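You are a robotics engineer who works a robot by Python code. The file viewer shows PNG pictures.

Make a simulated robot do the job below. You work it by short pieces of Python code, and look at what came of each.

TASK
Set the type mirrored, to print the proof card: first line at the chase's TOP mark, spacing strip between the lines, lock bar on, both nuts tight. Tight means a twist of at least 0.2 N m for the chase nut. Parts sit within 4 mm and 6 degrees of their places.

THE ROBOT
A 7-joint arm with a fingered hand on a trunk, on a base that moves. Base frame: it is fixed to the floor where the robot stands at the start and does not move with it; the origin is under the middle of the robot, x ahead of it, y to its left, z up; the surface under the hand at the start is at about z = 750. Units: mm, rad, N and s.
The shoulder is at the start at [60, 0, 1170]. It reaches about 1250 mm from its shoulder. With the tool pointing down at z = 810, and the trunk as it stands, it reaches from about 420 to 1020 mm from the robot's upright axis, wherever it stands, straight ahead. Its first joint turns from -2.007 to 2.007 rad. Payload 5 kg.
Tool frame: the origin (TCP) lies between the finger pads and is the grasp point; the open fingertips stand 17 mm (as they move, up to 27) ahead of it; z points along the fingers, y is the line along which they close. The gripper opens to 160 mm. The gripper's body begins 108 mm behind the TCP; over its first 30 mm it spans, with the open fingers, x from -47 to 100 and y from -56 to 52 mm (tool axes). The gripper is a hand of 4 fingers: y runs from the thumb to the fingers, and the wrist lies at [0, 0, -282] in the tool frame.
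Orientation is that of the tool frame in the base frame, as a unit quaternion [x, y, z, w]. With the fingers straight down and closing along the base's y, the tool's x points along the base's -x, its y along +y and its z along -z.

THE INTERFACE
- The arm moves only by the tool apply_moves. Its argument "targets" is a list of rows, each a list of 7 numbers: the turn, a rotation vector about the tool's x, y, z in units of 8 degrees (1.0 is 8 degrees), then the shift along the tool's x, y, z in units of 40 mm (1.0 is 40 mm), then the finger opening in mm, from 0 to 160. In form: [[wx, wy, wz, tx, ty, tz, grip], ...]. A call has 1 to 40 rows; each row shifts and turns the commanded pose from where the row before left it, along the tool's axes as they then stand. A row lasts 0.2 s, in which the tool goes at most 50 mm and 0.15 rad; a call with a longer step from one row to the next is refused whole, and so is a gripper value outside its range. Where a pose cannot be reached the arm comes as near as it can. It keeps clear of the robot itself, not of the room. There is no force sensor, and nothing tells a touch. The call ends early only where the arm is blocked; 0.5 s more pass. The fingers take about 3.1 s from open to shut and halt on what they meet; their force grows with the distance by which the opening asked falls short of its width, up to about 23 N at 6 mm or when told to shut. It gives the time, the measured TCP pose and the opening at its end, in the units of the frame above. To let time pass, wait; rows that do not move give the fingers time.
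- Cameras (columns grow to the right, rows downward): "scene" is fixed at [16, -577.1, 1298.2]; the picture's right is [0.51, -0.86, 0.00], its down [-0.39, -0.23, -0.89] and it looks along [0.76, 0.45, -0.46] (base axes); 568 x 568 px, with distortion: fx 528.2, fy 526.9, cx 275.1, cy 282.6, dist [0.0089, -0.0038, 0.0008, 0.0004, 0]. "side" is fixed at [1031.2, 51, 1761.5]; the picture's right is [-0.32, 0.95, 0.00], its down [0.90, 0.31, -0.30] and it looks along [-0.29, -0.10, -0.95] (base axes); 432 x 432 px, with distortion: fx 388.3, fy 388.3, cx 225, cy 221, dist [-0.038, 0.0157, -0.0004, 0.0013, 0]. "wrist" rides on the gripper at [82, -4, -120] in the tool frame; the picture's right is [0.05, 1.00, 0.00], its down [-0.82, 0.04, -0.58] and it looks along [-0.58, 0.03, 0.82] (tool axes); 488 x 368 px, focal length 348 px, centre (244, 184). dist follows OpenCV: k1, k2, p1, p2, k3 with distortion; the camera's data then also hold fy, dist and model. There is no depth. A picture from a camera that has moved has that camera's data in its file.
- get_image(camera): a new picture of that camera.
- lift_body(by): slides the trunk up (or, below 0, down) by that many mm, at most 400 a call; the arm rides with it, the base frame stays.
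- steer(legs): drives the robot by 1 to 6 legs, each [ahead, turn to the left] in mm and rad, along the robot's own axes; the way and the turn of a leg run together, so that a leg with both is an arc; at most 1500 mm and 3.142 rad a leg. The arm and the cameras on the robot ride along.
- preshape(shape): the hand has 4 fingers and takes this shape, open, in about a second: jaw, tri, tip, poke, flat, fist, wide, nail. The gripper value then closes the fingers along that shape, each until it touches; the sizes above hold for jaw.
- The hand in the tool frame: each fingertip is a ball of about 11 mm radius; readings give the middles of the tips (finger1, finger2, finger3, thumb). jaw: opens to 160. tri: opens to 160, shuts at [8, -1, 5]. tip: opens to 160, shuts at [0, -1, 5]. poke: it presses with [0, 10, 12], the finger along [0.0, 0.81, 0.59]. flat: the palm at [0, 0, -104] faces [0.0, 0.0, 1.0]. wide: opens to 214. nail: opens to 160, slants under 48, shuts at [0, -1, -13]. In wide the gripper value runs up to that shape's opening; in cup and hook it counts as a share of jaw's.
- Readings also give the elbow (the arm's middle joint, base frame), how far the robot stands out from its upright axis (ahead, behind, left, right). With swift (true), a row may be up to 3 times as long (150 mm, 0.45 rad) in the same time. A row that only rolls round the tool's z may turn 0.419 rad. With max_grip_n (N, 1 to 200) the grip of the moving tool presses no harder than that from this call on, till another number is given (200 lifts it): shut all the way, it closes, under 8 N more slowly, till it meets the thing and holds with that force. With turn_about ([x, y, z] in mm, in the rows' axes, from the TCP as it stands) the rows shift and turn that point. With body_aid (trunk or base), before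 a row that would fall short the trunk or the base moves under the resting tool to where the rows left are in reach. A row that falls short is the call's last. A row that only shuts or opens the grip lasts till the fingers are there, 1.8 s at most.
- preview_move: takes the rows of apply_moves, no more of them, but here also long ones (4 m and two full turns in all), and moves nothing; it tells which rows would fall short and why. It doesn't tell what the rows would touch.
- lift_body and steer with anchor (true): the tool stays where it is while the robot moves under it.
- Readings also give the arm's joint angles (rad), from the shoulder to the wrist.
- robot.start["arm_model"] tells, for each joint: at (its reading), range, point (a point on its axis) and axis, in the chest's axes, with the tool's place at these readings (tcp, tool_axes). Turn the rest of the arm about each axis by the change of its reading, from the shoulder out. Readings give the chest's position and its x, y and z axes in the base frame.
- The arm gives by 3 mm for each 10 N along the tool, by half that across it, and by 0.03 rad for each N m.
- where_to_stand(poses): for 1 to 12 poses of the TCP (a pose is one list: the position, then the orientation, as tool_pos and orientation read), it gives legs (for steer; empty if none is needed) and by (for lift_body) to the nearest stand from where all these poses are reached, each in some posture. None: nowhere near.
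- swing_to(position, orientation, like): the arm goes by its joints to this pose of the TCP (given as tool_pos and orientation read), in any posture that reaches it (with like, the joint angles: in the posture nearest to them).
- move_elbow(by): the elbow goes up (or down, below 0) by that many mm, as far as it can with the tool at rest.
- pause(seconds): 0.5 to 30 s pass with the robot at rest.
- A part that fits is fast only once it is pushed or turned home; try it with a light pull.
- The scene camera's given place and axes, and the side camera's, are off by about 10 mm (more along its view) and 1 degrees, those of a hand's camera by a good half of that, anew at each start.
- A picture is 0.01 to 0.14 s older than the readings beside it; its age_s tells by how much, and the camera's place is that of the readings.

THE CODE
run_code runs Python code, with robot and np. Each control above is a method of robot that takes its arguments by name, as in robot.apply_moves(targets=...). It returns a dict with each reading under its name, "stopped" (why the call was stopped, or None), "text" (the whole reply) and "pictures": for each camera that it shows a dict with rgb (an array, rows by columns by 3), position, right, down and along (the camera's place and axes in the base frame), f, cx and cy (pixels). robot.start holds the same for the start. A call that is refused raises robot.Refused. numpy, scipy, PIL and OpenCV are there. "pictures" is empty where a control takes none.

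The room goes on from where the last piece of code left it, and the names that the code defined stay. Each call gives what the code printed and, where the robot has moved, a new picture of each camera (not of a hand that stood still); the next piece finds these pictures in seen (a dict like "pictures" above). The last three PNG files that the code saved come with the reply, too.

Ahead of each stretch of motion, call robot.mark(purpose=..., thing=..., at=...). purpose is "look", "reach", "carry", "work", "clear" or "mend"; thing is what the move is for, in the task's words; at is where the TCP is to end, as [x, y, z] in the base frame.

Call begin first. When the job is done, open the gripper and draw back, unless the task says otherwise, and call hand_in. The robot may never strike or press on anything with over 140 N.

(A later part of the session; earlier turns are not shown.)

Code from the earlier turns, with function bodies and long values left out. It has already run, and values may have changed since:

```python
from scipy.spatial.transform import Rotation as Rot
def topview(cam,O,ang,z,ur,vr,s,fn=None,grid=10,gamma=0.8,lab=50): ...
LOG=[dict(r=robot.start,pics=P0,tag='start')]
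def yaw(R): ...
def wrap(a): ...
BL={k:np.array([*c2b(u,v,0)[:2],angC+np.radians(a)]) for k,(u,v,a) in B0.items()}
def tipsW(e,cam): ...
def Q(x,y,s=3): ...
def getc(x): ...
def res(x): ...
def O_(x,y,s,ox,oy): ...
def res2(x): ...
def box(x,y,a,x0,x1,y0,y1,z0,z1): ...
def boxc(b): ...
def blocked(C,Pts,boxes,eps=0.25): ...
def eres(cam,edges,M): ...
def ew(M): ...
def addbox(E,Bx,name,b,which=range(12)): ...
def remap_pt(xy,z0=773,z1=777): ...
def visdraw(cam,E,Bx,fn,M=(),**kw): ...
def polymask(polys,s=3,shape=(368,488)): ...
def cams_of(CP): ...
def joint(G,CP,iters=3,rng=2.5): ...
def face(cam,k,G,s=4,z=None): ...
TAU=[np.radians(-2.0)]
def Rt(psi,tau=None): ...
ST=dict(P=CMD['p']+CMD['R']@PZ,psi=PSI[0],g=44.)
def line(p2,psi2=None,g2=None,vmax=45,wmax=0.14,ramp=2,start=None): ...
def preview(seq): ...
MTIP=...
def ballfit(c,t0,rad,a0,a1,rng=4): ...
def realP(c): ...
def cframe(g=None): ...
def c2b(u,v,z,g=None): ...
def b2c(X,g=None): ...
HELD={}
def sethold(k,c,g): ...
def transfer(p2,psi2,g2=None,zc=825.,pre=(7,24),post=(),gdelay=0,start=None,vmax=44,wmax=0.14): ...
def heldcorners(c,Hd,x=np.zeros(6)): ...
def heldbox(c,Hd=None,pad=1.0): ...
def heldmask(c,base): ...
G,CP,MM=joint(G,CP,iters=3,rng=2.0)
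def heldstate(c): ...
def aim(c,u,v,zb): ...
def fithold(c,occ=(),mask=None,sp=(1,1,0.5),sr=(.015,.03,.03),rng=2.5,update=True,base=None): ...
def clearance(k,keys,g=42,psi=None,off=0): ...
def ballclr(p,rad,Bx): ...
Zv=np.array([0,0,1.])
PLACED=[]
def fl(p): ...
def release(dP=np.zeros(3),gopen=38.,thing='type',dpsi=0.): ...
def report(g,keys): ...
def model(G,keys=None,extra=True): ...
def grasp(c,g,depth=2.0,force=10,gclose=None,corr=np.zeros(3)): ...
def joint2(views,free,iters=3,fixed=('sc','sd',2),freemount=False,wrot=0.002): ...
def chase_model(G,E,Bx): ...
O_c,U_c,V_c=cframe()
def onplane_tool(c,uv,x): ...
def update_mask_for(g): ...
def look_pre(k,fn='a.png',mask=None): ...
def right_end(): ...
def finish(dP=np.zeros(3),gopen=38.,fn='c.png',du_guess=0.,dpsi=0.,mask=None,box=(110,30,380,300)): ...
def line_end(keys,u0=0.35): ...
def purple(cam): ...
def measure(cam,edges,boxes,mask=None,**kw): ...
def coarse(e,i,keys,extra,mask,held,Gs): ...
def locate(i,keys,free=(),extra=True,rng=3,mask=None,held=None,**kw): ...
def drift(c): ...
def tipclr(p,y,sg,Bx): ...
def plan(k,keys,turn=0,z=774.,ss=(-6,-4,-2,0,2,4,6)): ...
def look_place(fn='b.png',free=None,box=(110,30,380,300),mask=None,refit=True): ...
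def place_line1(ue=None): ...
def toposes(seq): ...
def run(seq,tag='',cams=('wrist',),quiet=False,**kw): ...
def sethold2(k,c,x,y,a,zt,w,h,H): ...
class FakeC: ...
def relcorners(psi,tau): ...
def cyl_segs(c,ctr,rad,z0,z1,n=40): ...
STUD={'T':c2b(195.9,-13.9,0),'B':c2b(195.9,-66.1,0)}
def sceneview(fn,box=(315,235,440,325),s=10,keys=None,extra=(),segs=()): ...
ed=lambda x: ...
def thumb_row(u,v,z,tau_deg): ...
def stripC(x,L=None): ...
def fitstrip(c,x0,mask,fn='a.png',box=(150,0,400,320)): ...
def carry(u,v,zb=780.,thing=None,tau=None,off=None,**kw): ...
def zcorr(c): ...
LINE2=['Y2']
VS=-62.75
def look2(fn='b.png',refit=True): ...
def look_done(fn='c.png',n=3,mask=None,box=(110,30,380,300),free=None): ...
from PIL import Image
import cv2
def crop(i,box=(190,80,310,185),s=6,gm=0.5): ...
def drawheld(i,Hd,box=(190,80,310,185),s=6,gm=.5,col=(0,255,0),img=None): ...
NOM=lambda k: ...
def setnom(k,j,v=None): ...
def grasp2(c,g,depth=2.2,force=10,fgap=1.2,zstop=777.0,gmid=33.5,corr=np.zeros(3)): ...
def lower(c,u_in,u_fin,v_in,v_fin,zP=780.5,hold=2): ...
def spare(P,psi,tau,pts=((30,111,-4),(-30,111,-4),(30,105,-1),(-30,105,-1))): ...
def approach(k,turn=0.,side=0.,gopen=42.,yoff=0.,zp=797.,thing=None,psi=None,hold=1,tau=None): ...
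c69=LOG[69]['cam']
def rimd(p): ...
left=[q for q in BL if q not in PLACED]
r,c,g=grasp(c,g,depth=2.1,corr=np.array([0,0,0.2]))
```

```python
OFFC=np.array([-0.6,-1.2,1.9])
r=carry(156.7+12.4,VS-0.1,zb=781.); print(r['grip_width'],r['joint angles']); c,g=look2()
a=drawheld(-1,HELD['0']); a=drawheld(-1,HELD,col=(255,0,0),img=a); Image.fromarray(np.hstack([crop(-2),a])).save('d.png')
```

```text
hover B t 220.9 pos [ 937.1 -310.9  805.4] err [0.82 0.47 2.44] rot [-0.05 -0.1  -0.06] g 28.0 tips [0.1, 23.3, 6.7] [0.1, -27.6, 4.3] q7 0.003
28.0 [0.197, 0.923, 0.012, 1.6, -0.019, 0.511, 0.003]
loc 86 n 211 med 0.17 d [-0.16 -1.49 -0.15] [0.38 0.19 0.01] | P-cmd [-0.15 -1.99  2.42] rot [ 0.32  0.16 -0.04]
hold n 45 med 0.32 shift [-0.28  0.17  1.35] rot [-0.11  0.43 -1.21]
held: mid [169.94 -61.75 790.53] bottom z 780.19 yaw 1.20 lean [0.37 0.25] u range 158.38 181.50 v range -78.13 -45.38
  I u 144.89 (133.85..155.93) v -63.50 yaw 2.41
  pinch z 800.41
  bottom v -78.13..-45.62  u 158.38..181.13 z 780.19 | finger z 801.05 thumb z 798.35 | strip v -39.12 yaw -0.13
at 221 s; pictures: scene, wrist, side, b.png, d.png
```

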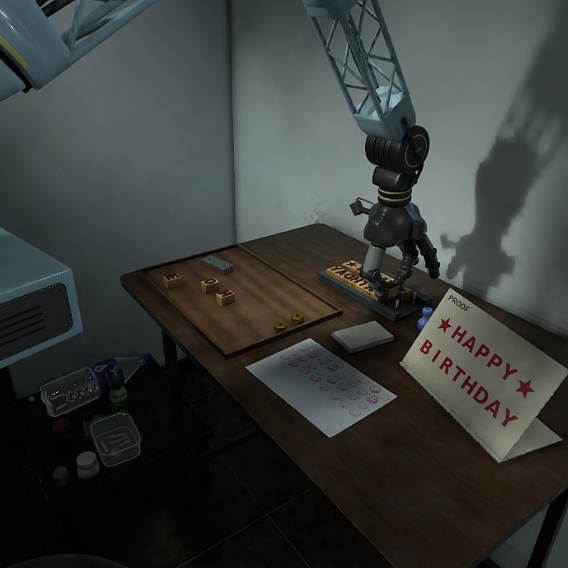

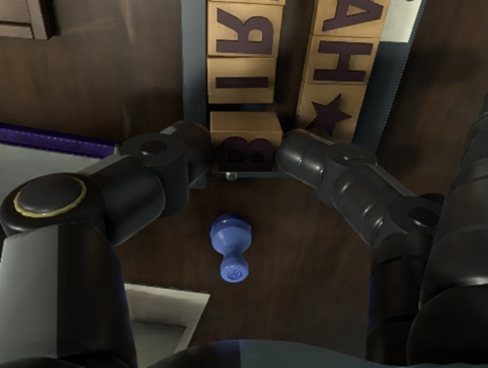

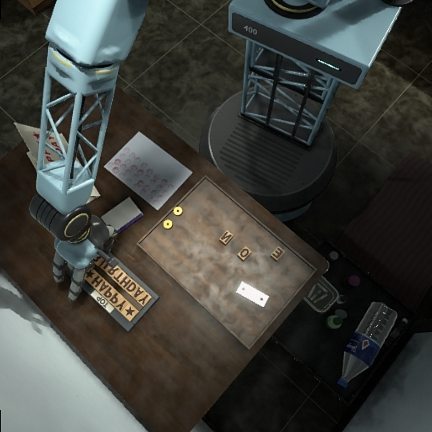

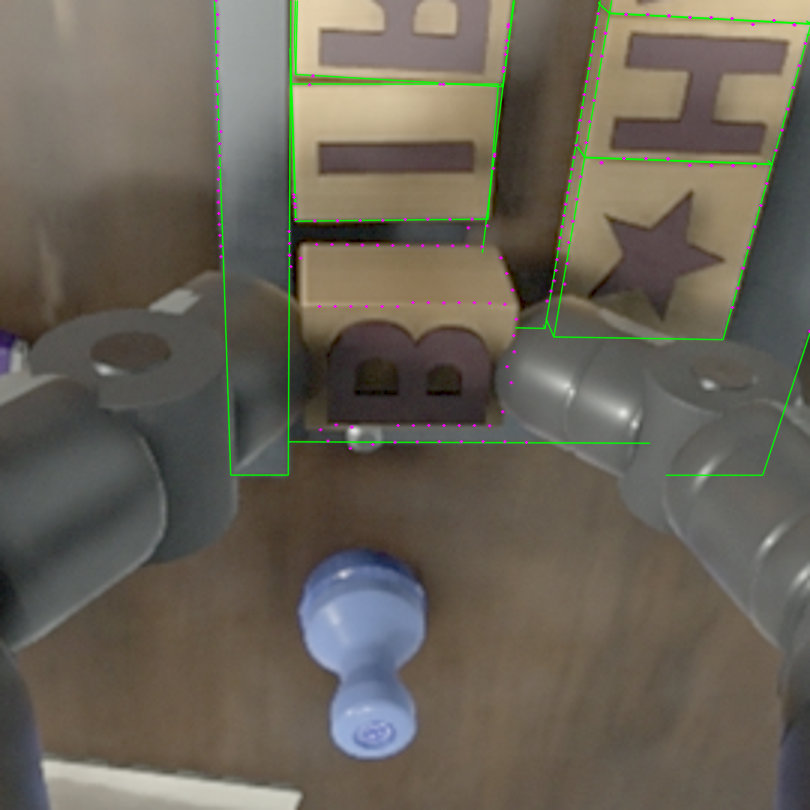

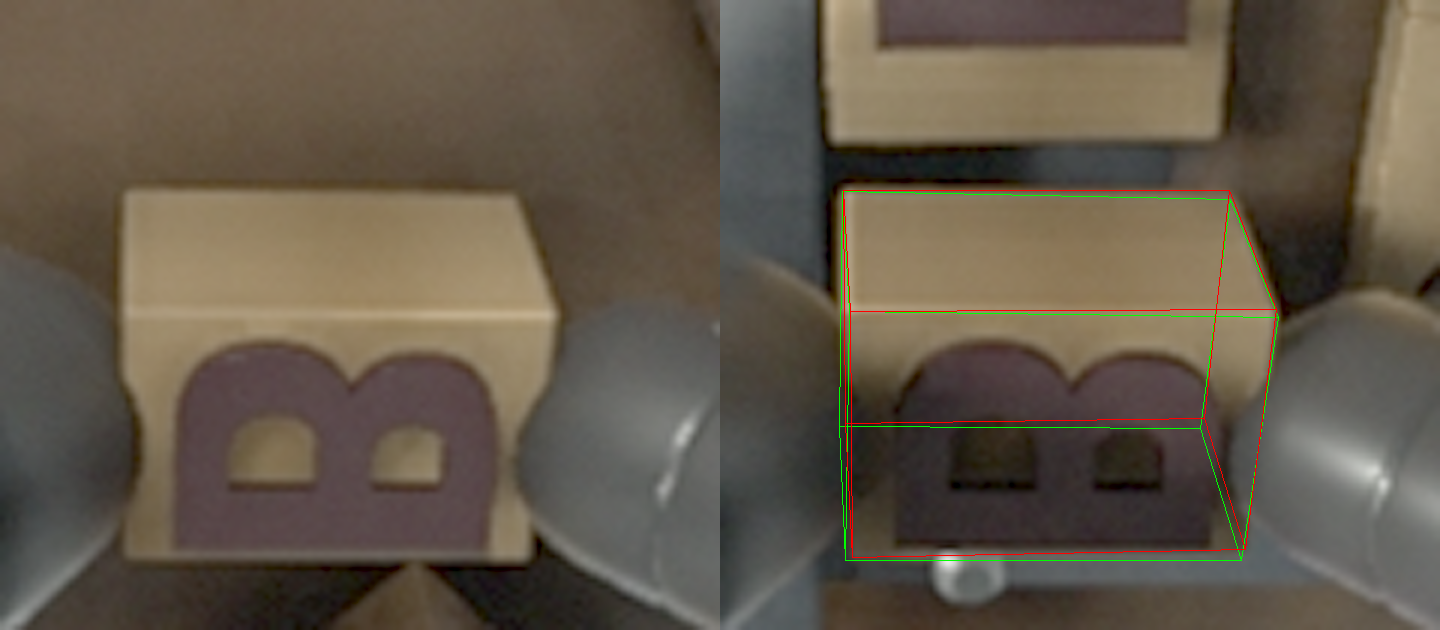

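```python
H0=HELD['0']; rv=Rot.from_matrix(HELD['R']@H0['R'].T).as_rotvec()
HELD['R']=Rot.from_rotvec(rv*0.5).as_matrix()@H0['R']; HELD['t']=H0['t']+np.array([0.15,0.1,0.])
SS=np.array([-0.4,-1.5,2.6]); du,dv,dz=drift(c); print(du,dv,dz)
r=lower(c,156.6+12.4-du,NOM(7)+0.0-du,-62.9-dv,-62.85-dv,zP=788.8-dz,hold=3)
setnom('R',5,-63.1); setnom('I',6,-63.3); c,g=look2(refit=False)
```

```text
-0.25376112743601265 -0.29339679245117256 0.12903356167934824
held: mid [169.54 -61.97 791.87] bottom z 781.53 yaw 0.58 lean [0.32 0.27] u range 158.18 180.90 v range -78.24 -45.71
low B t 222.5 pos [ 936.5 -308.8  793.7] err [-0.43 -0.55  2.47] rot [-0.27 -0.14  0.03] g 28.0 tips [0.1, 23.3, 6.7] [0.1, -27.6, 4.3] q7 0.017
loc 87 n 189 med 0.15 d [-0.11 -0.39 -0.01] [ 0.27 -0.01  0.09] | P-cmd [-0.8  -1.34  2.35] rot [ 0.1  -0.06  0.09]
hold n 28 med 0.08 shift [ 0.53 -0.24  0.15] rot [-0.42  0.17  0.01]
held: mid [166.05 -63.37 780.06] bottom z 769.72 yaw 0.14 lean [0.28 0.16] u range 154.83 177.27 v range -79.50 -47.24
  I u 144.05 (133.01..155.09) v -63.36 yaw 0.24
  pinch z 788.60
  in-hand picture shift px 0.0 -0.25 0.99
  bottom v -79.50..-47.40  u 154.83..176.99 z 769.72 | finger z 789.36 thumb z 786.40 | strip v -39.03 yaw -0.23
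at 223 s; pictures: scene, wrist, side, b.png
```

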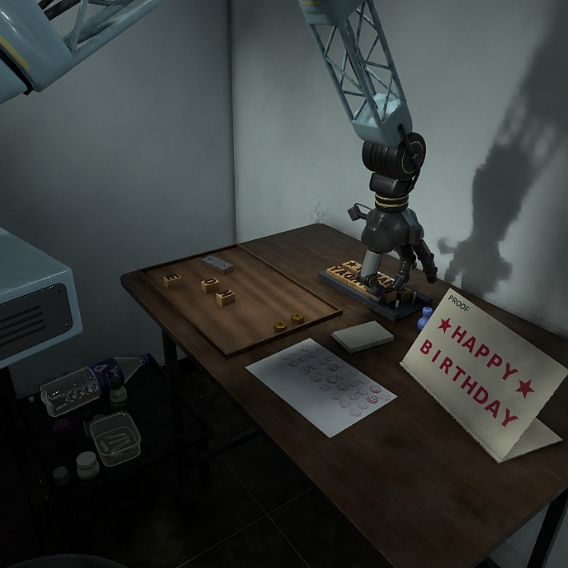

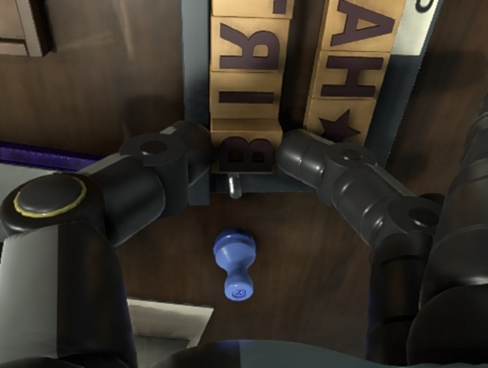

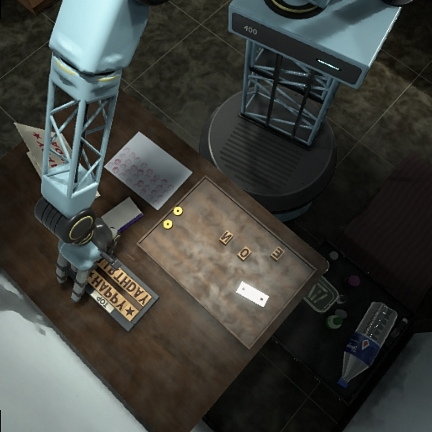

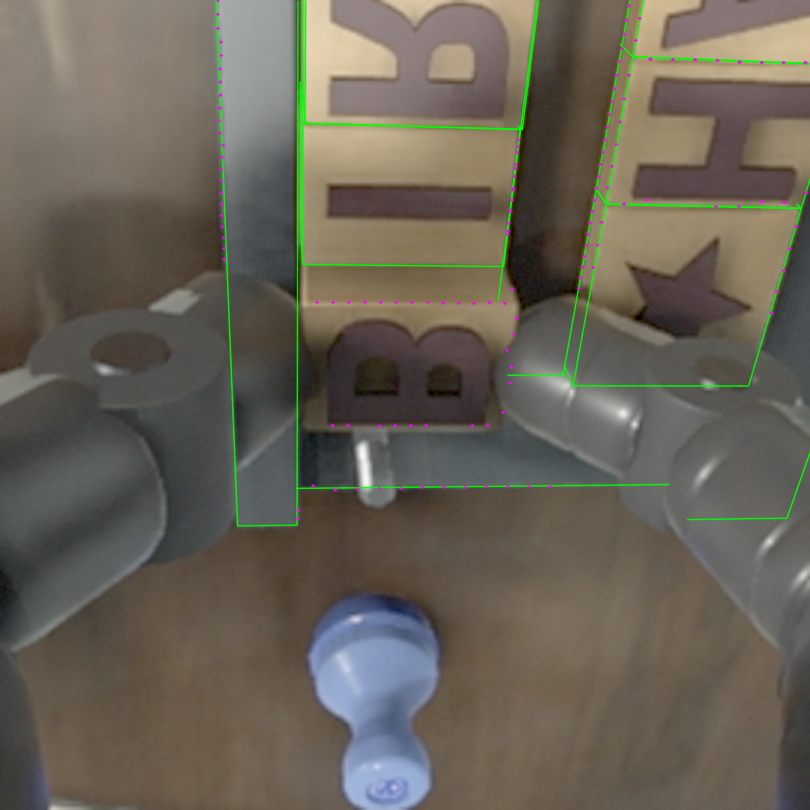

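```python
c,g=finish(dP=0.65*V_c+0.2*U_c,gopen=37.); LINE2.append('B')
```

```text
release t 224.4 pos [ 938.3 -309.8  792.6] err [ 0.84 -1.12  1.37] rot [-0.02 -0.1   0.04] g 36.4 tips [0.8, 27.7, 6.0] [0.4, -30.8, 4.0] q7 0.016
loc 88 n 211 med 0.25 d [-0.62 -0.44  0.36] [0.28 0.17 0.04] | P-cmd [-0.66 -1.7   2.44] rot [0.2  0.1  0.06]
  R u 122.07 (111.03..133.11) v -63.03 yaw 0.34
  I u 144.26 (133.22..155.30) v -63.29 yaw -0.07
  B u 167.09 (156.05..178.13) v -62.80 yaw 3.21
at 224 s; pictures: scene, wrist, side, c.png
```

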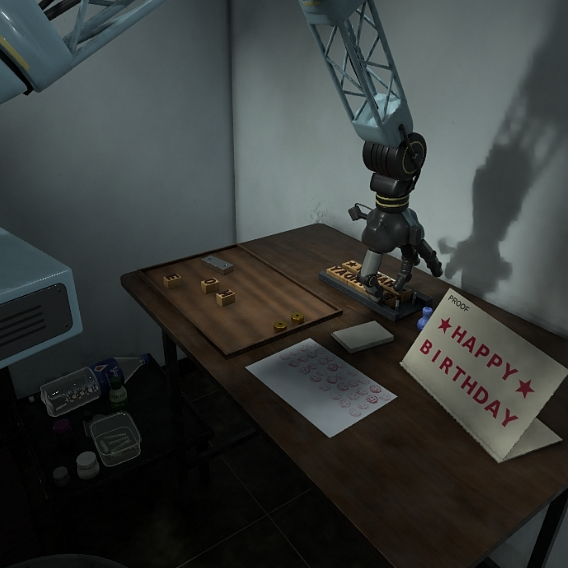

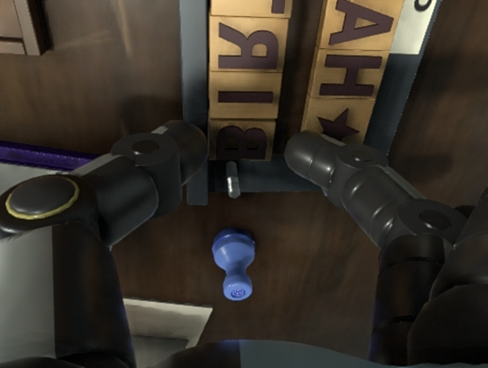

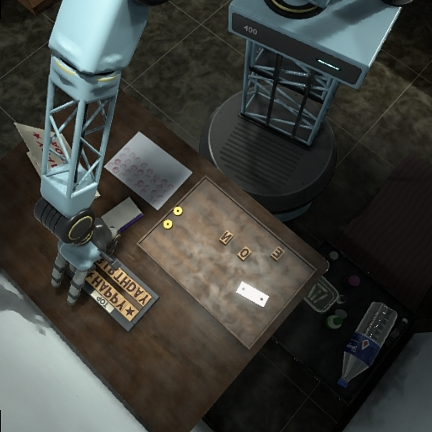

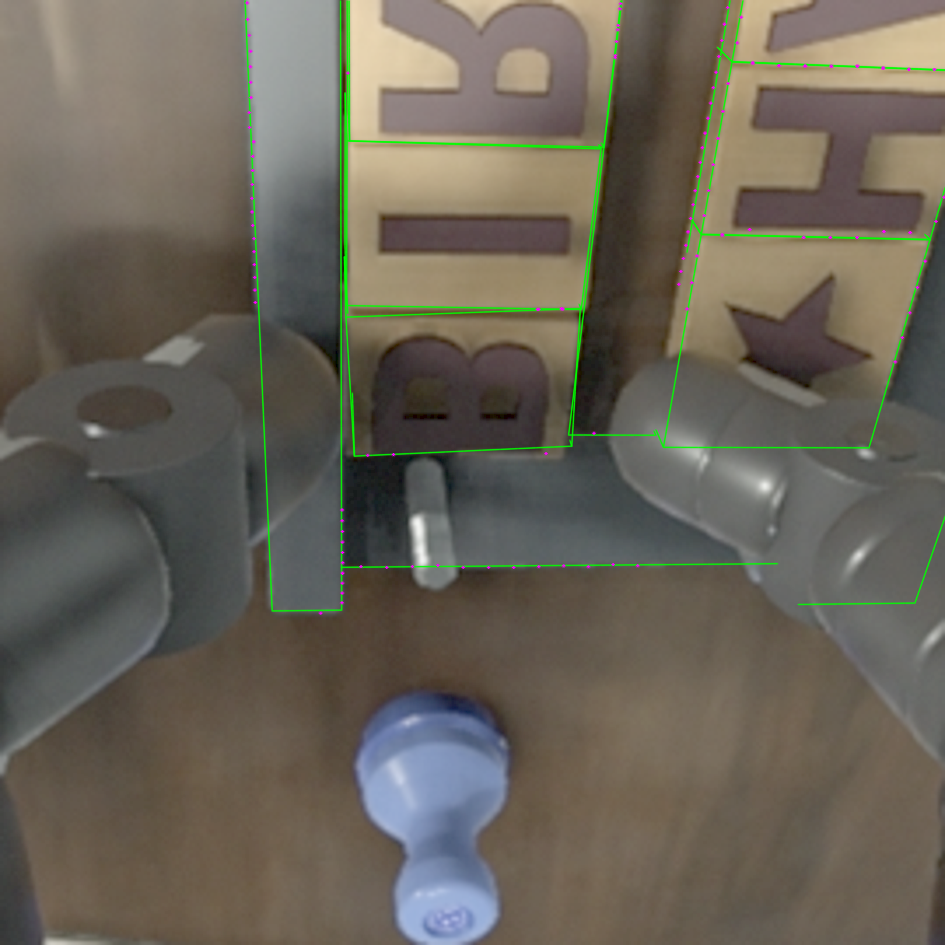

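```python
G['Bx'],G['By']=c2b(168.0,-63.4,0)[:2]; G['Ba']=G['ca']+np.pi/2
c,g=look_done('c.png',box=(190,90,310,210))
im=crop(-1,(195,105,295,205),s=9,gm=0.45).copy()
for u in (155.1,177.2,179.8):
    p=c.proj(np.array([c2b(u,-79,776.8),c2b(u,-47,776.8)])); p=(p+0.5-[195,105])*9
    cv2.line(im,tuple(int(z) for z in p[0]),tuple(int(z) for z in p[1]),(0,255,0),1)
Image.fromarray(im).save('d.png')
```

```text
loc 88 n 232 med 0.22 d [-0.67 -0.44  0.41] [0.33 0.14 0.07] | P-cmd [-0.71 -1.7   2.5 ] rot [0.26 0.07 0.09]
  R u 122.08 (111.04..133.12) v -62.97 yaw 0.68
  I u 144.46 (133.42..155.50) v -63.29 yaw 0.46
  B u 168.00 (156.96..179.04) v -63.42 yaw -0.95
at 224 s; pictures: c.png, d.png
```

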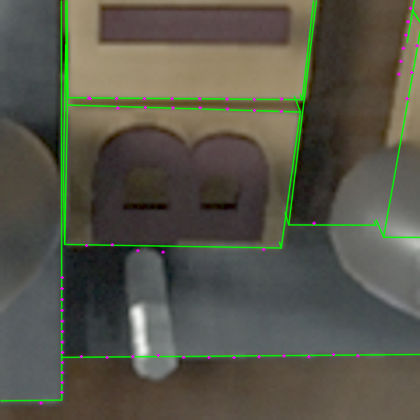

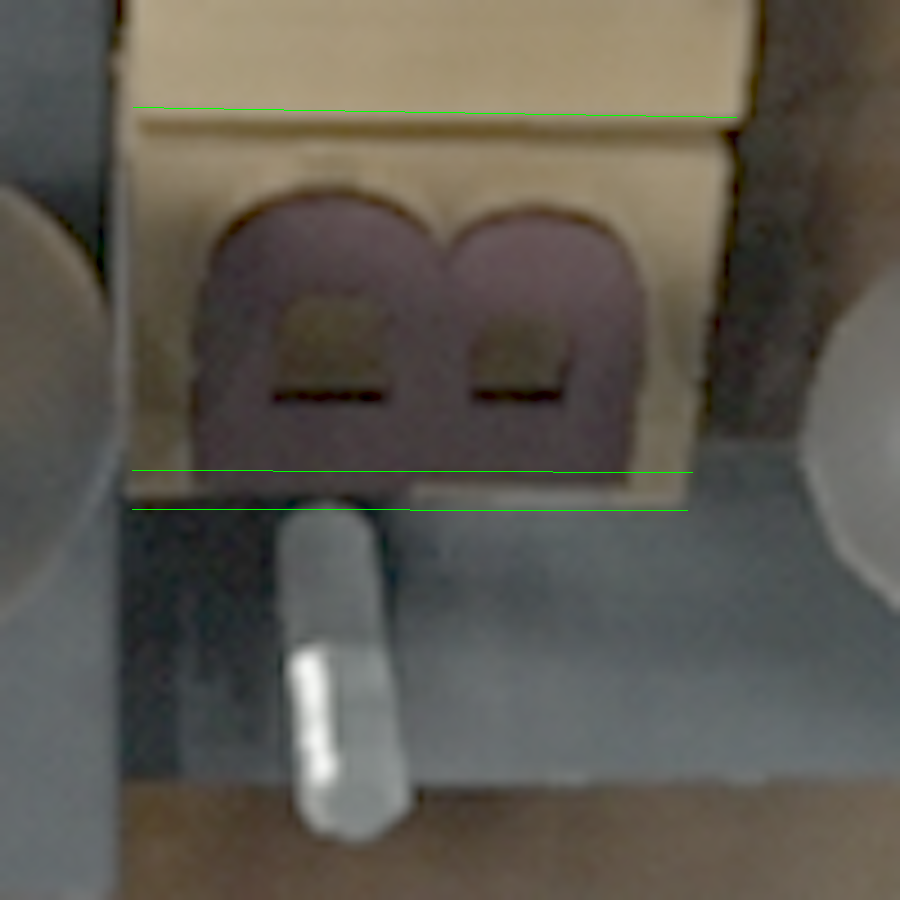

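```python
c=LOG[-1]['cam']
print('tips now',b2c(np.array(tipsW(LOG[-1],c))))
c79=LOG[79]['cam']
for z in (762,768):
    print(z,[np.round(b2c(c79.onz(np.array(p,float)/2.5,z)),1).tolist() for p in ((705,842),(460,830))])
print(b2c(c69.onz(np.array((505,770))/2.5,765)), b2c(c69.onz(np.array((408,860))/2.5,765)))
a=LOG[88]['pics']['wrist']['rgb']; print(b2c(c.onz(np.array((105,168.)),765)))
print(b2c(STUD['B']),b2c(STUD['T']))
```

```text
tips now [[135.4   51.18 812.55]
 [165.69 -33.7  790.58]
 [195.21  48.73 809.52]
 [166.54 -92.09 786.62]]
762 [[198.7, -132.2, 762.0], [180.0, -224.2, 762.0]]
768 [[188.2, -135.0, 768.0], [170.1, -223.9, 768.0]]
[ 193.15 -134.67  765.  ] [ 253.73 -144.73  765.  ]
[ 191.63 -134.86  765.  ]
[195.9 -66.1   0. ] [195.9 -13.9   0. ]
at 224 s; pictures: none, as the robot has not moved
```

```python
f0=np.array([165.9,-33.9,790.4]); P0=ST['P'].copy(); psi=ST['psi']
def fp(u,v,z): return P0+(u-f0[0])*U_c+(v-f0[1])*V_c+(z-f0[2])*Zv
pts=[(166.5,-34.2,793.5),(174,-39.5,794.5),(185,-47,794.5),(191,-50.8,793),(191.3,-51,788),(191.3,-51,781),(191.2,-51,777),(189.2,-51,776.8),(187.0,-51,776.8),(187.0,-51,776.8),(187.0,-51,776.8)]
robot.mark(purpose='work',thing='type (B): push the line home',at=fl(fp(*pts[-1])+[0,0,5]))
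r=run([(fp(*p),psi,37.) for p in pts],'push B')
setnom('I',6,-63.3); setnom('B',7,-63.3)
c,g=look_done('c.png',box=(110,30,380,300)); print('tips',b2c(np.array(tipsW(LOG[-1],c)))[[1,3]])
```

```text
push B t 226.7 pos [ 913.5 -322.9  778.7] err [-0.15 -1.15  1.07] rot [-0.18 -0.07  0.04] g 37.1 tips [-0.7, 29.4, 5.6] [0.4, -30.8, 4.0] q7 -0.012
loc 89 n 305 med 0.28 d [-0.22 -0.66 -0.72] [ 0.15 -0.07  0.17] | P-cmd [-0.53 -2.3   1.14] rot [ 0.01 -0.09  0.17]
  R u 122.39 (111.35..133.43) v -63.07 yaw 0.89
  I u 144.46 (133.42..155.50) v -62.91 yaw 0.87
  B u 166.96 (155.92..178.00) v -63.08 yaw 1.40
tips [[ 188.71  -48.76  776.32]
 [ 188.17 -108.8   771.53]]
at 227 s; pictures: scene, wrist, side, c.png
```

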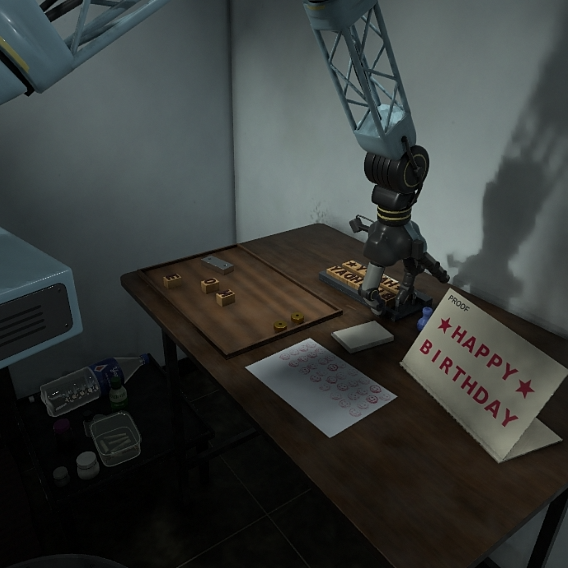

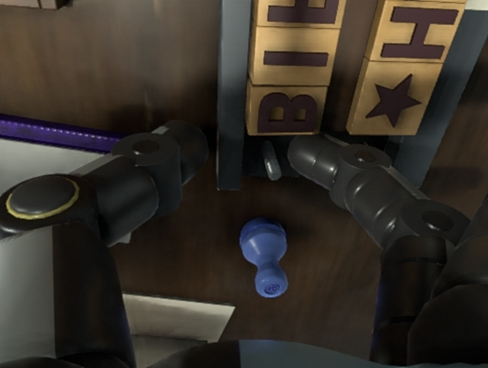

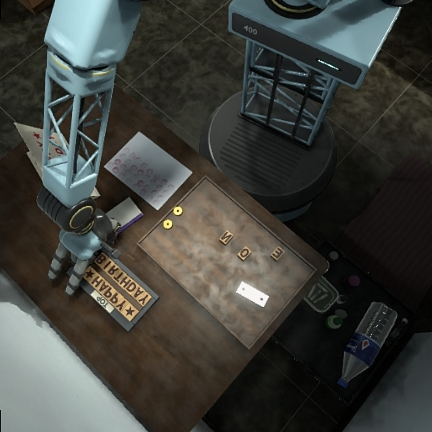

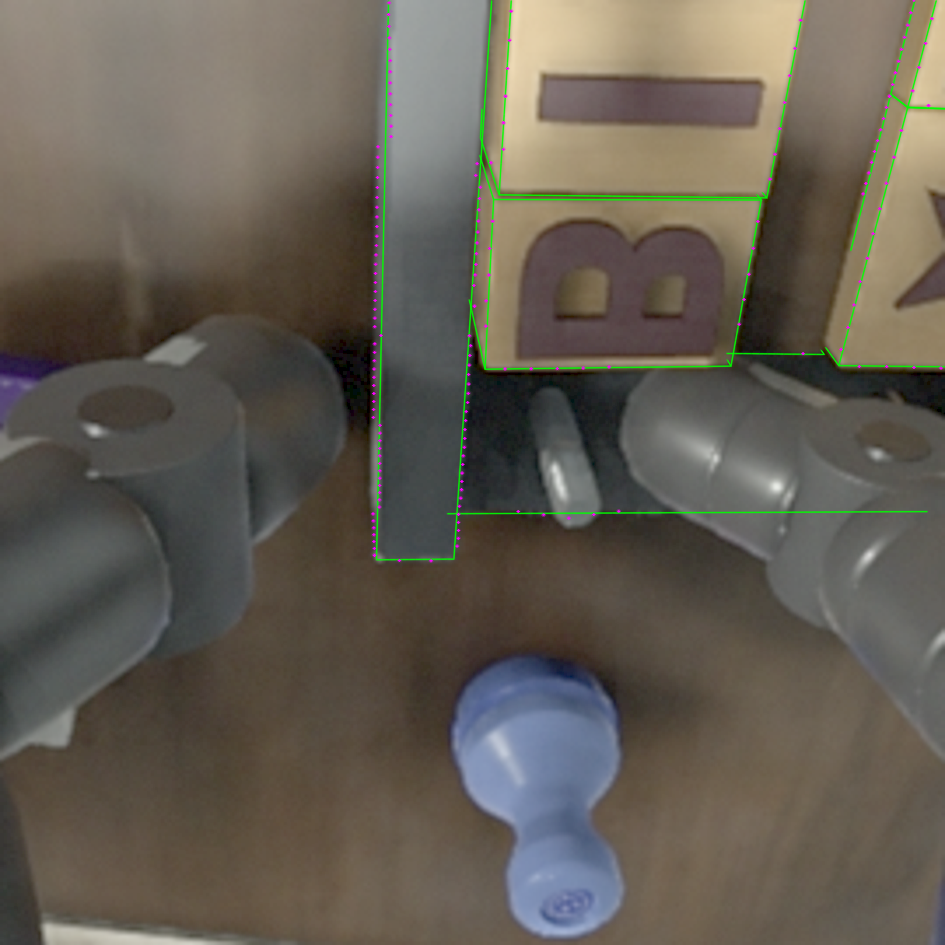

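```python
ims=[]
for i in (63,84,85):
    c=LOG[i]['cam']; g=LOG[i]['G']; print(i,[round(float(g[q]),2) for q in('bx','by')],round(np.degrees(g['ba']),2))
    im=topview(c,(g['bx'],g['by']),g['ba'],G['bz'],(-46,46),(-22,22),10,grid=0,gamma=0.6).copy()
    for sx in (-26,26): cv2.circle(im,(460+sx*10,220),35,(0,255,0),1); cv2.circle(im,(460+sx*10,220),1,(255,0,0),-1)
    cv2.rectangle(im,(460-392,220-161),(460+392,220+161),(0,255,0),1)
    ims.append(im)
Image.fromarray(np.vstack(ims)).save('d.png')
```

```text
63 [896.69, 88.55] 79.08
84 [896.81, 87.46] 78.97
85 [896.81, 87.46] 78.97
at 227 s; pictures: d.png
```

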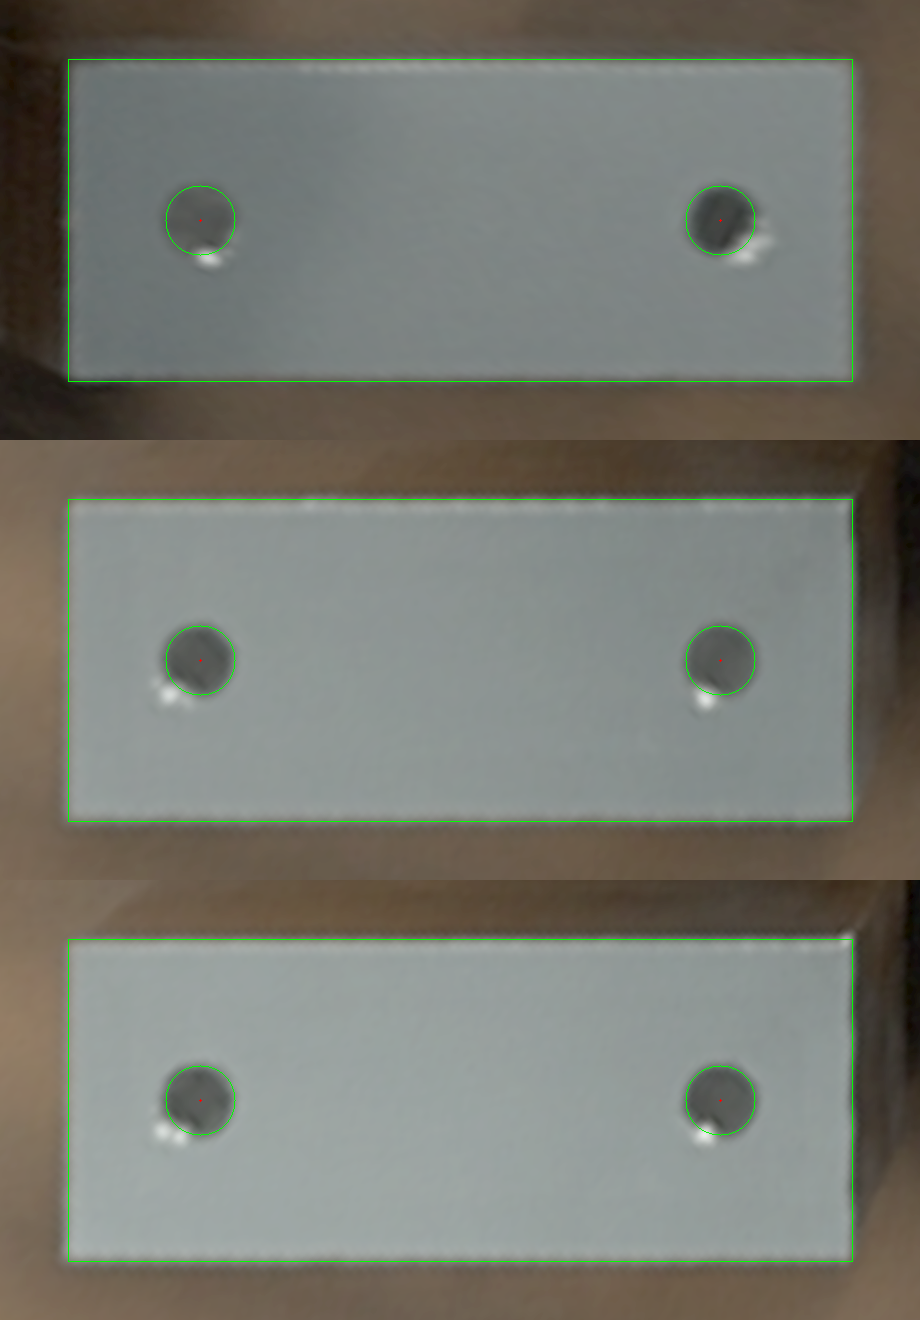

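```python
def studcrop(i,key,s=12,r=3.,zt=783.5,hw=22,gm=.5):
    c=LOG[i]['cam']; S=STUD[key]; m=c.proj(np.array([S[0],S[1],772.])); x0,y0=int(m[0])-hw//2-4,int(m[1])-hw
    box=(x0,y0,x0+hw+8,y0+2*hw); im=crop(i,box,s,gm).copy(); th=np.linspace(0,2*np.pi,40)
    for z,rr,col in ((756.1,r,(0,255,0)),(zt-0.7,r,(0,255,0)),(zt,r-0.7,(255,0,0))):
        p=c.proj(np.c_[S[0]+rr*np.cos(th),S[1]+rr*np.sin(th),np.full(40,z)]); p=(p+0.5-box[:2])*s
        cv2.polylines(im,[np.round(p).astype(np.int32)],False,col,1)
    return im
rows=[np.hstack([studcrop(i,k,s=9) for i in (62,68,73,78,83)]) for k in 'BT']
Image.fromarray(np.vstack(rows)).save('d.png')
```

```text
at 227 s; pictures: d.png
```

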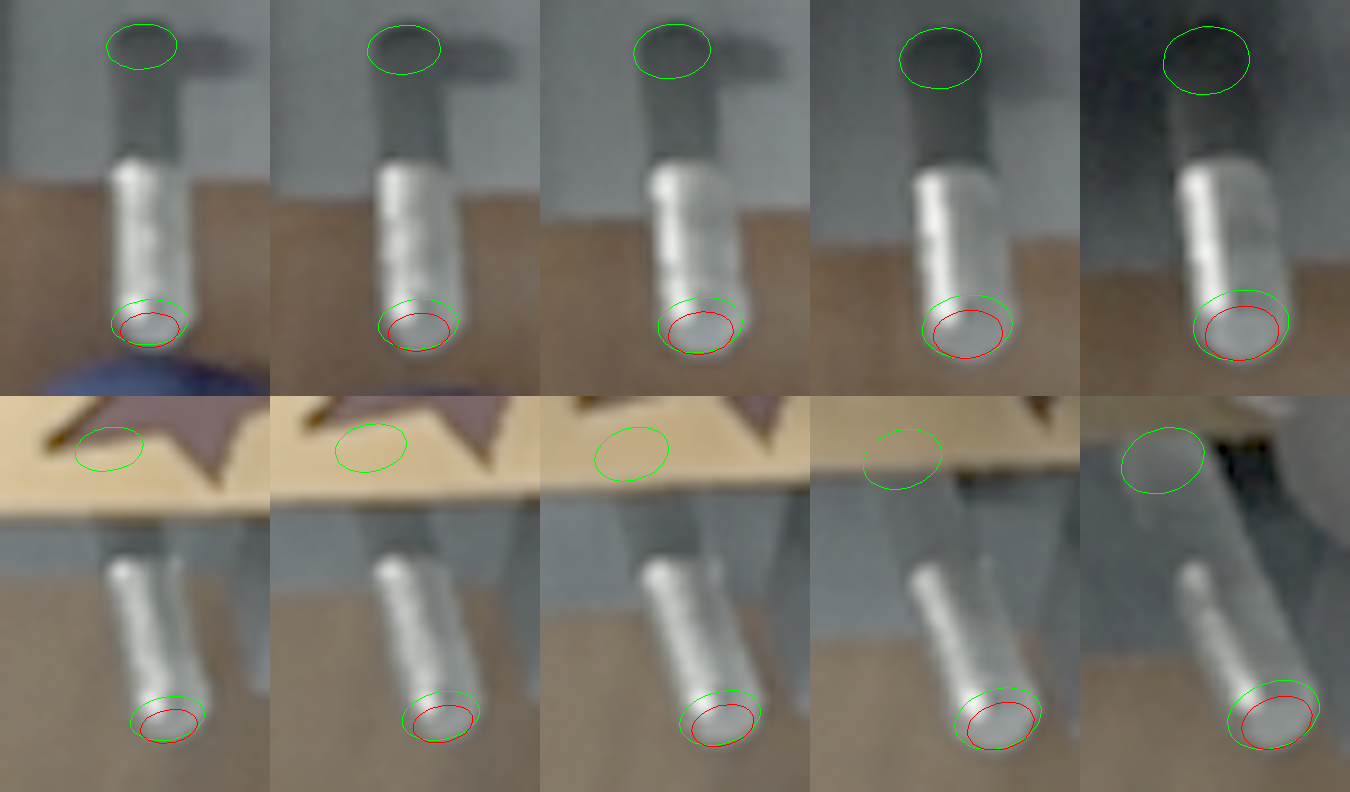

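```python
STUD['B']=c2b(195.9,-65.95,0)
psi=G['ba']-np.pi; T=np.array([G['bx'],G['by'],0.]); OFF=np.array([-0.5,0.3,1.8])
robot.mark(purpose='reach',thing='lock bar',at=fl(T+[0,0,774]))
P1=ST['P']+1.8*U_c+1.0*Zv
seq=[(P1,ST['psi'],37.)]+transfer(T+[0,0,794]-OFF,psi,88.,zc=822,pre=(9,28),start=(P1+0.7*U_c,ST['psi'],37.)); n=len(seq); t0=ST['tau']
seq=[(a,b,c_,t0*(1-np.clip((j-2)/(n-4),0,1))) for j,(a,b,c_) in enumerate(seq)]; seq+=[seq[-1]]
pv=preview(seq); print(pv,len(seq))
if pv.startswith('every'):
    r=run(seq,'pre bar'); TAU[0]=0.; print(r['fingertips'],r['joint angles'])
    print(type(MTIP),getattr(MTIP,'shape',None),MTIP.dtype, MTIP.mean())
    Image.fromarray(crop(-1,(0,0,488,368),s=2.5)).save('a.png')
```

```text
every row is in reach
fingertips at the last pose, as now bent (base frame): [[904.0, -39.0, 812.0], [892.0, 59.0, 793.0], [844.0, -29.0, 814.0], [904.0, 118.0, 795.0]] 17
pre bar t 230.6 pos [897.7  85.7 798.3] err [ 0.39 -1.46  1.1 ] rot [-0.15 -0.33 -0.11] g 87.2 tips [1.0, 54.2, 5.7] [0.1, -57.1, 4.4] q7 1.548
[[30.2, 122.3, -12.5], [1.0, 54.2, 5.7], [-30.5, 125.9, -15.7], [0.1, -57.1, 4.4]] [-0.611, 0.897, -0.328, 1.766, 0.49, 0.557, 1.548]
<class 'numpy.ndarray'> (368, 488) bool 0.39389366535994297
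at 231 s; pictures: scene, wrist, side, a.png
```

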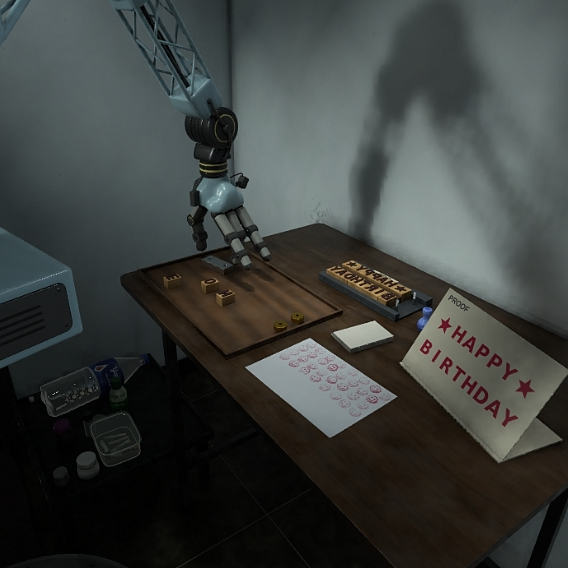

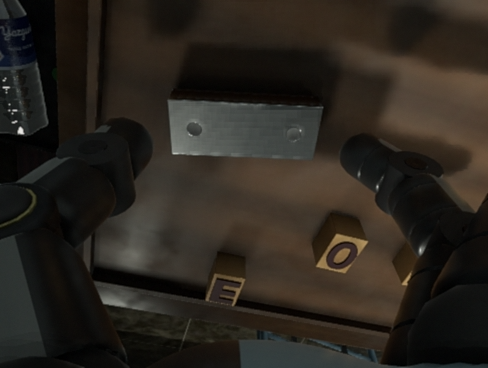

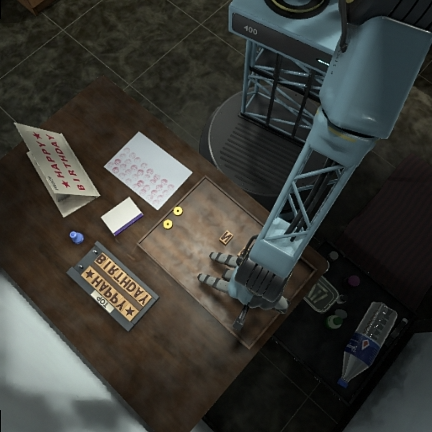

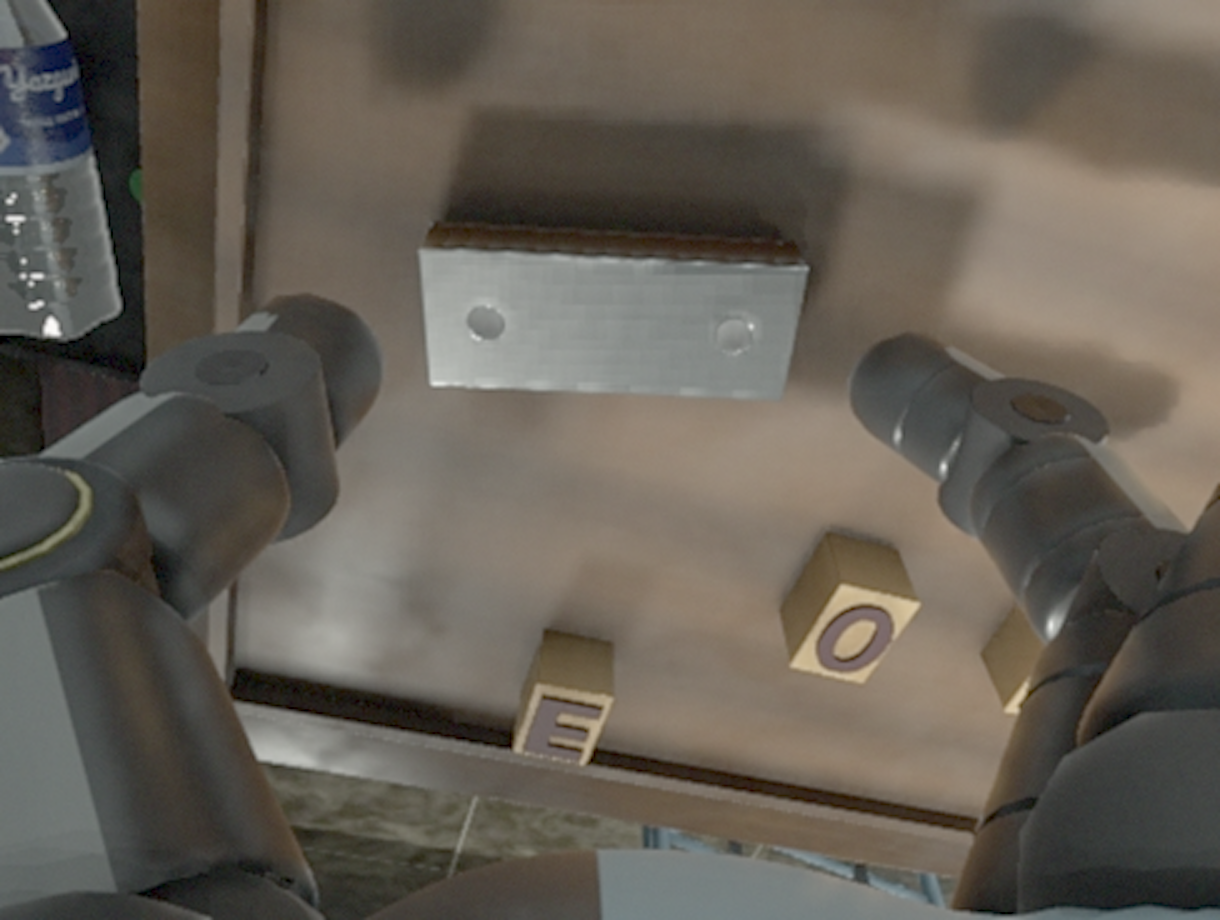

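```python
def polymask(polys,s=2.5,grow=3):
    m=np.zeros((368,488),np.uint8)
    for p in polys: cv2.fillPoly(m,[np.round(np.array(p)/s).astype(np.int32)],1)
    return cv2.dilate(m,np.ones((2*grow+1,2*grow+1),np.uint8))>0
M88=polymask([[(0,455),(140,385),(240,322),(305,290),(365,315),(385,375),(342,450),(335,515),(190,615),(315,880),(325,920),(0,920)],
 [(848,385),(870,345),(915,330),(1000,375),(1075,390),(1112,435),(1190,525),(1220,480),(1220,920),(955,920),(1005,745),(1040,640),(975,535),(938,490),(865,430)],
 [(320,920),(450,865),(600,845),(750,855),(960,900),(960,920)]])
print(MTIP[300,50],M88[300,50])
i=len(LOG)-1; keys=['O','N','E']
c,g=locate(i,keys,['bx','by','ba'],mask=M88,rng=4,extra=['bar'],soft=[q+z for q in keys for z in 'xya'])
print([round(float(g[q]-G[q]),2) for q in('bx','by')],np.degrees(g['ba']-G['ba']))
E,Bx=model(g,keys,['bar']); visdraw(c,E,Bx,'a.png',LOG[i]['M'],gamma=0.5,s=2.5)
def toolray(c,px,xplane):
    p,R=c.tool; d=R.T@c.ray(np.array(px,float)).ravel(); o=R.T@(c.C-p); t=(xplane-o[0])/d[0]; return o+d*t
for xp in (11,13):
    print('now',toolray(c,np.array((232,368))/2.5,xp),toolray(c,np.array((1040,408))/2.5,xp-1.5))
    print('g40',toolray(LOG[84]['cam'],np.array((355,368))/2.5,xp),toolray(LOG[84]['cam'],np.array((914,391))/2.5,xp-1.5))
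print(b2c(realP(c)),realP(c))
```

```text
True True
loc 90 n 121 med 0.25 d [1.53 0.12 1.35] [ 0.04  0.02 -0.08] | P-cmd [ 1.64 -1.09  2.76] rot [-0.04 -0.14 -0.17]
[-0.2, 0.95] 0.03463812739850857
now [ 11.   -61.63 -16.92] [  9.5   68.78 -14.35]
g40 [ 11.   -42.86 -15.03] [  9.5   48.82 -10.88]
now [ 13.   -60.04 -20.25] [ 11.5   66.75 -17.68]
g40 [ 13.   -41.8  -18.42] [ 11.5   47.34 -14.31]
[-186.08 -246.66  794.96] [898.95  86.07 794.96]
at 231 s; pictures: a.png
```

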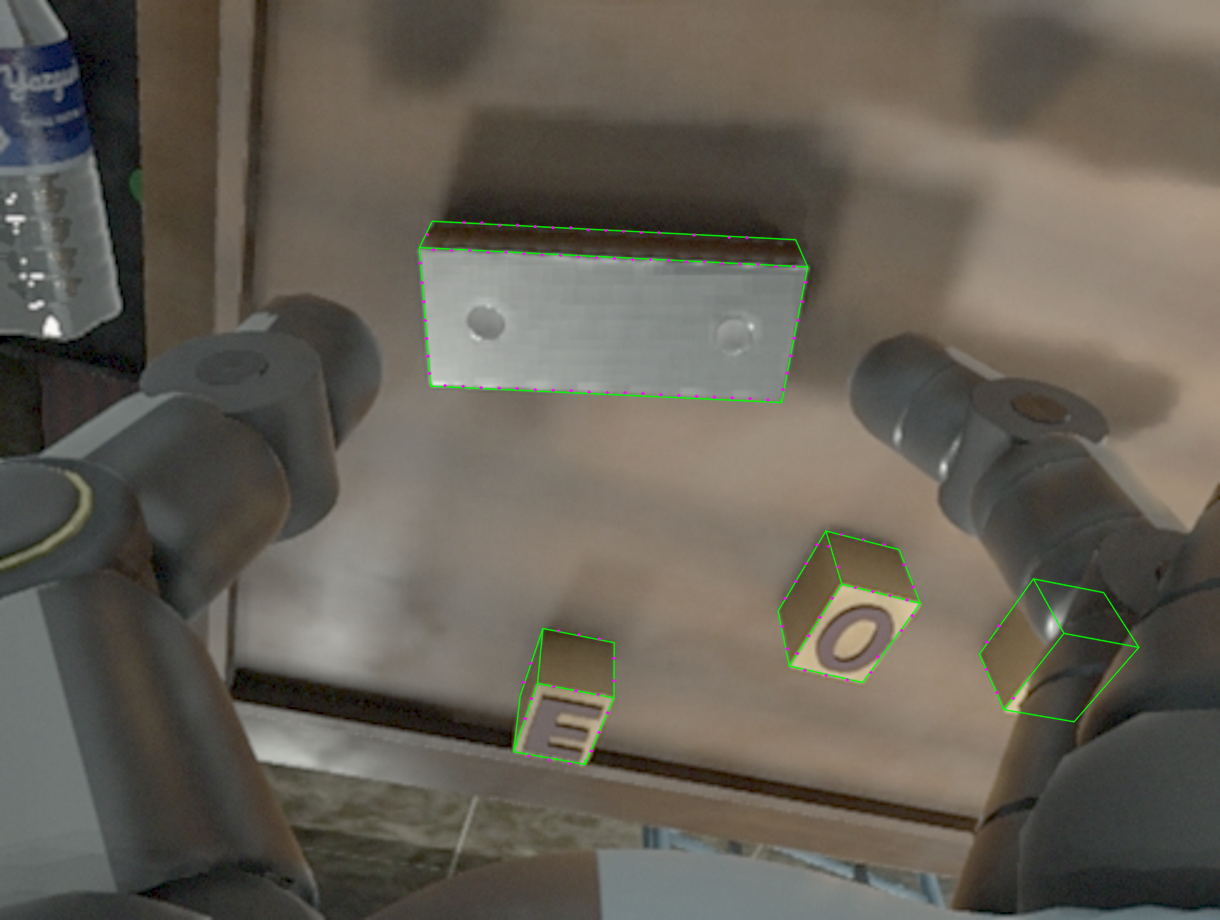

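```python
for q in ('bx','by','ba'): G[q]=g[q]
psi_t=G['ba']-np.pi; dpsi=wrap(psi_t-yaw(c.tool[1])); y=np.array([np.cos(psi_t),np.sin(psi_t),0])
off=realP(c)-ST['P']; off=off*0.7+0.3*np.array([0.8,-0.5,2.4])
tgt=np.array([G['bx'],G['by'],768.7])+0.3*y-off; psi=ST['psi']+dpsi; dz=ST['P'][2]-tgt[2]; print(np.degrees(dpsi),dz)
seq=[(tgt+Zv*dz*f,psi,88.) for f in (0.78,0.45,0.18,0.04,0,0)]+[(tgt,psi,68.)]
r=run(seq,'grip bar',max_grip_n=20); print(r['grip_width'],r['fingertips'])
Image.fromarray(crop(-1,(0,0,488,368),s=2.5)).save('a.png')
```

```text
0.20369276076255444 26.149542235314698
grip bar t 233.2 pos [895.5  88.3 773.2] err [ 0.34 -0.74  2.15] rot [-0.15 -0.33 -0.31] g 71.3 tips [-0.7, 46.3, 6.3] [0.4, -48.0, 4.7] q7 1.539
71.3 [[30.4, 108.3, -1.6], [-0.7, 46.3, 6.3], [-30.7, 111.6, -3.8], [0.4, -48.0, 4.7]]
at 233 s; pictures: scene, wrist, side, a.png
```

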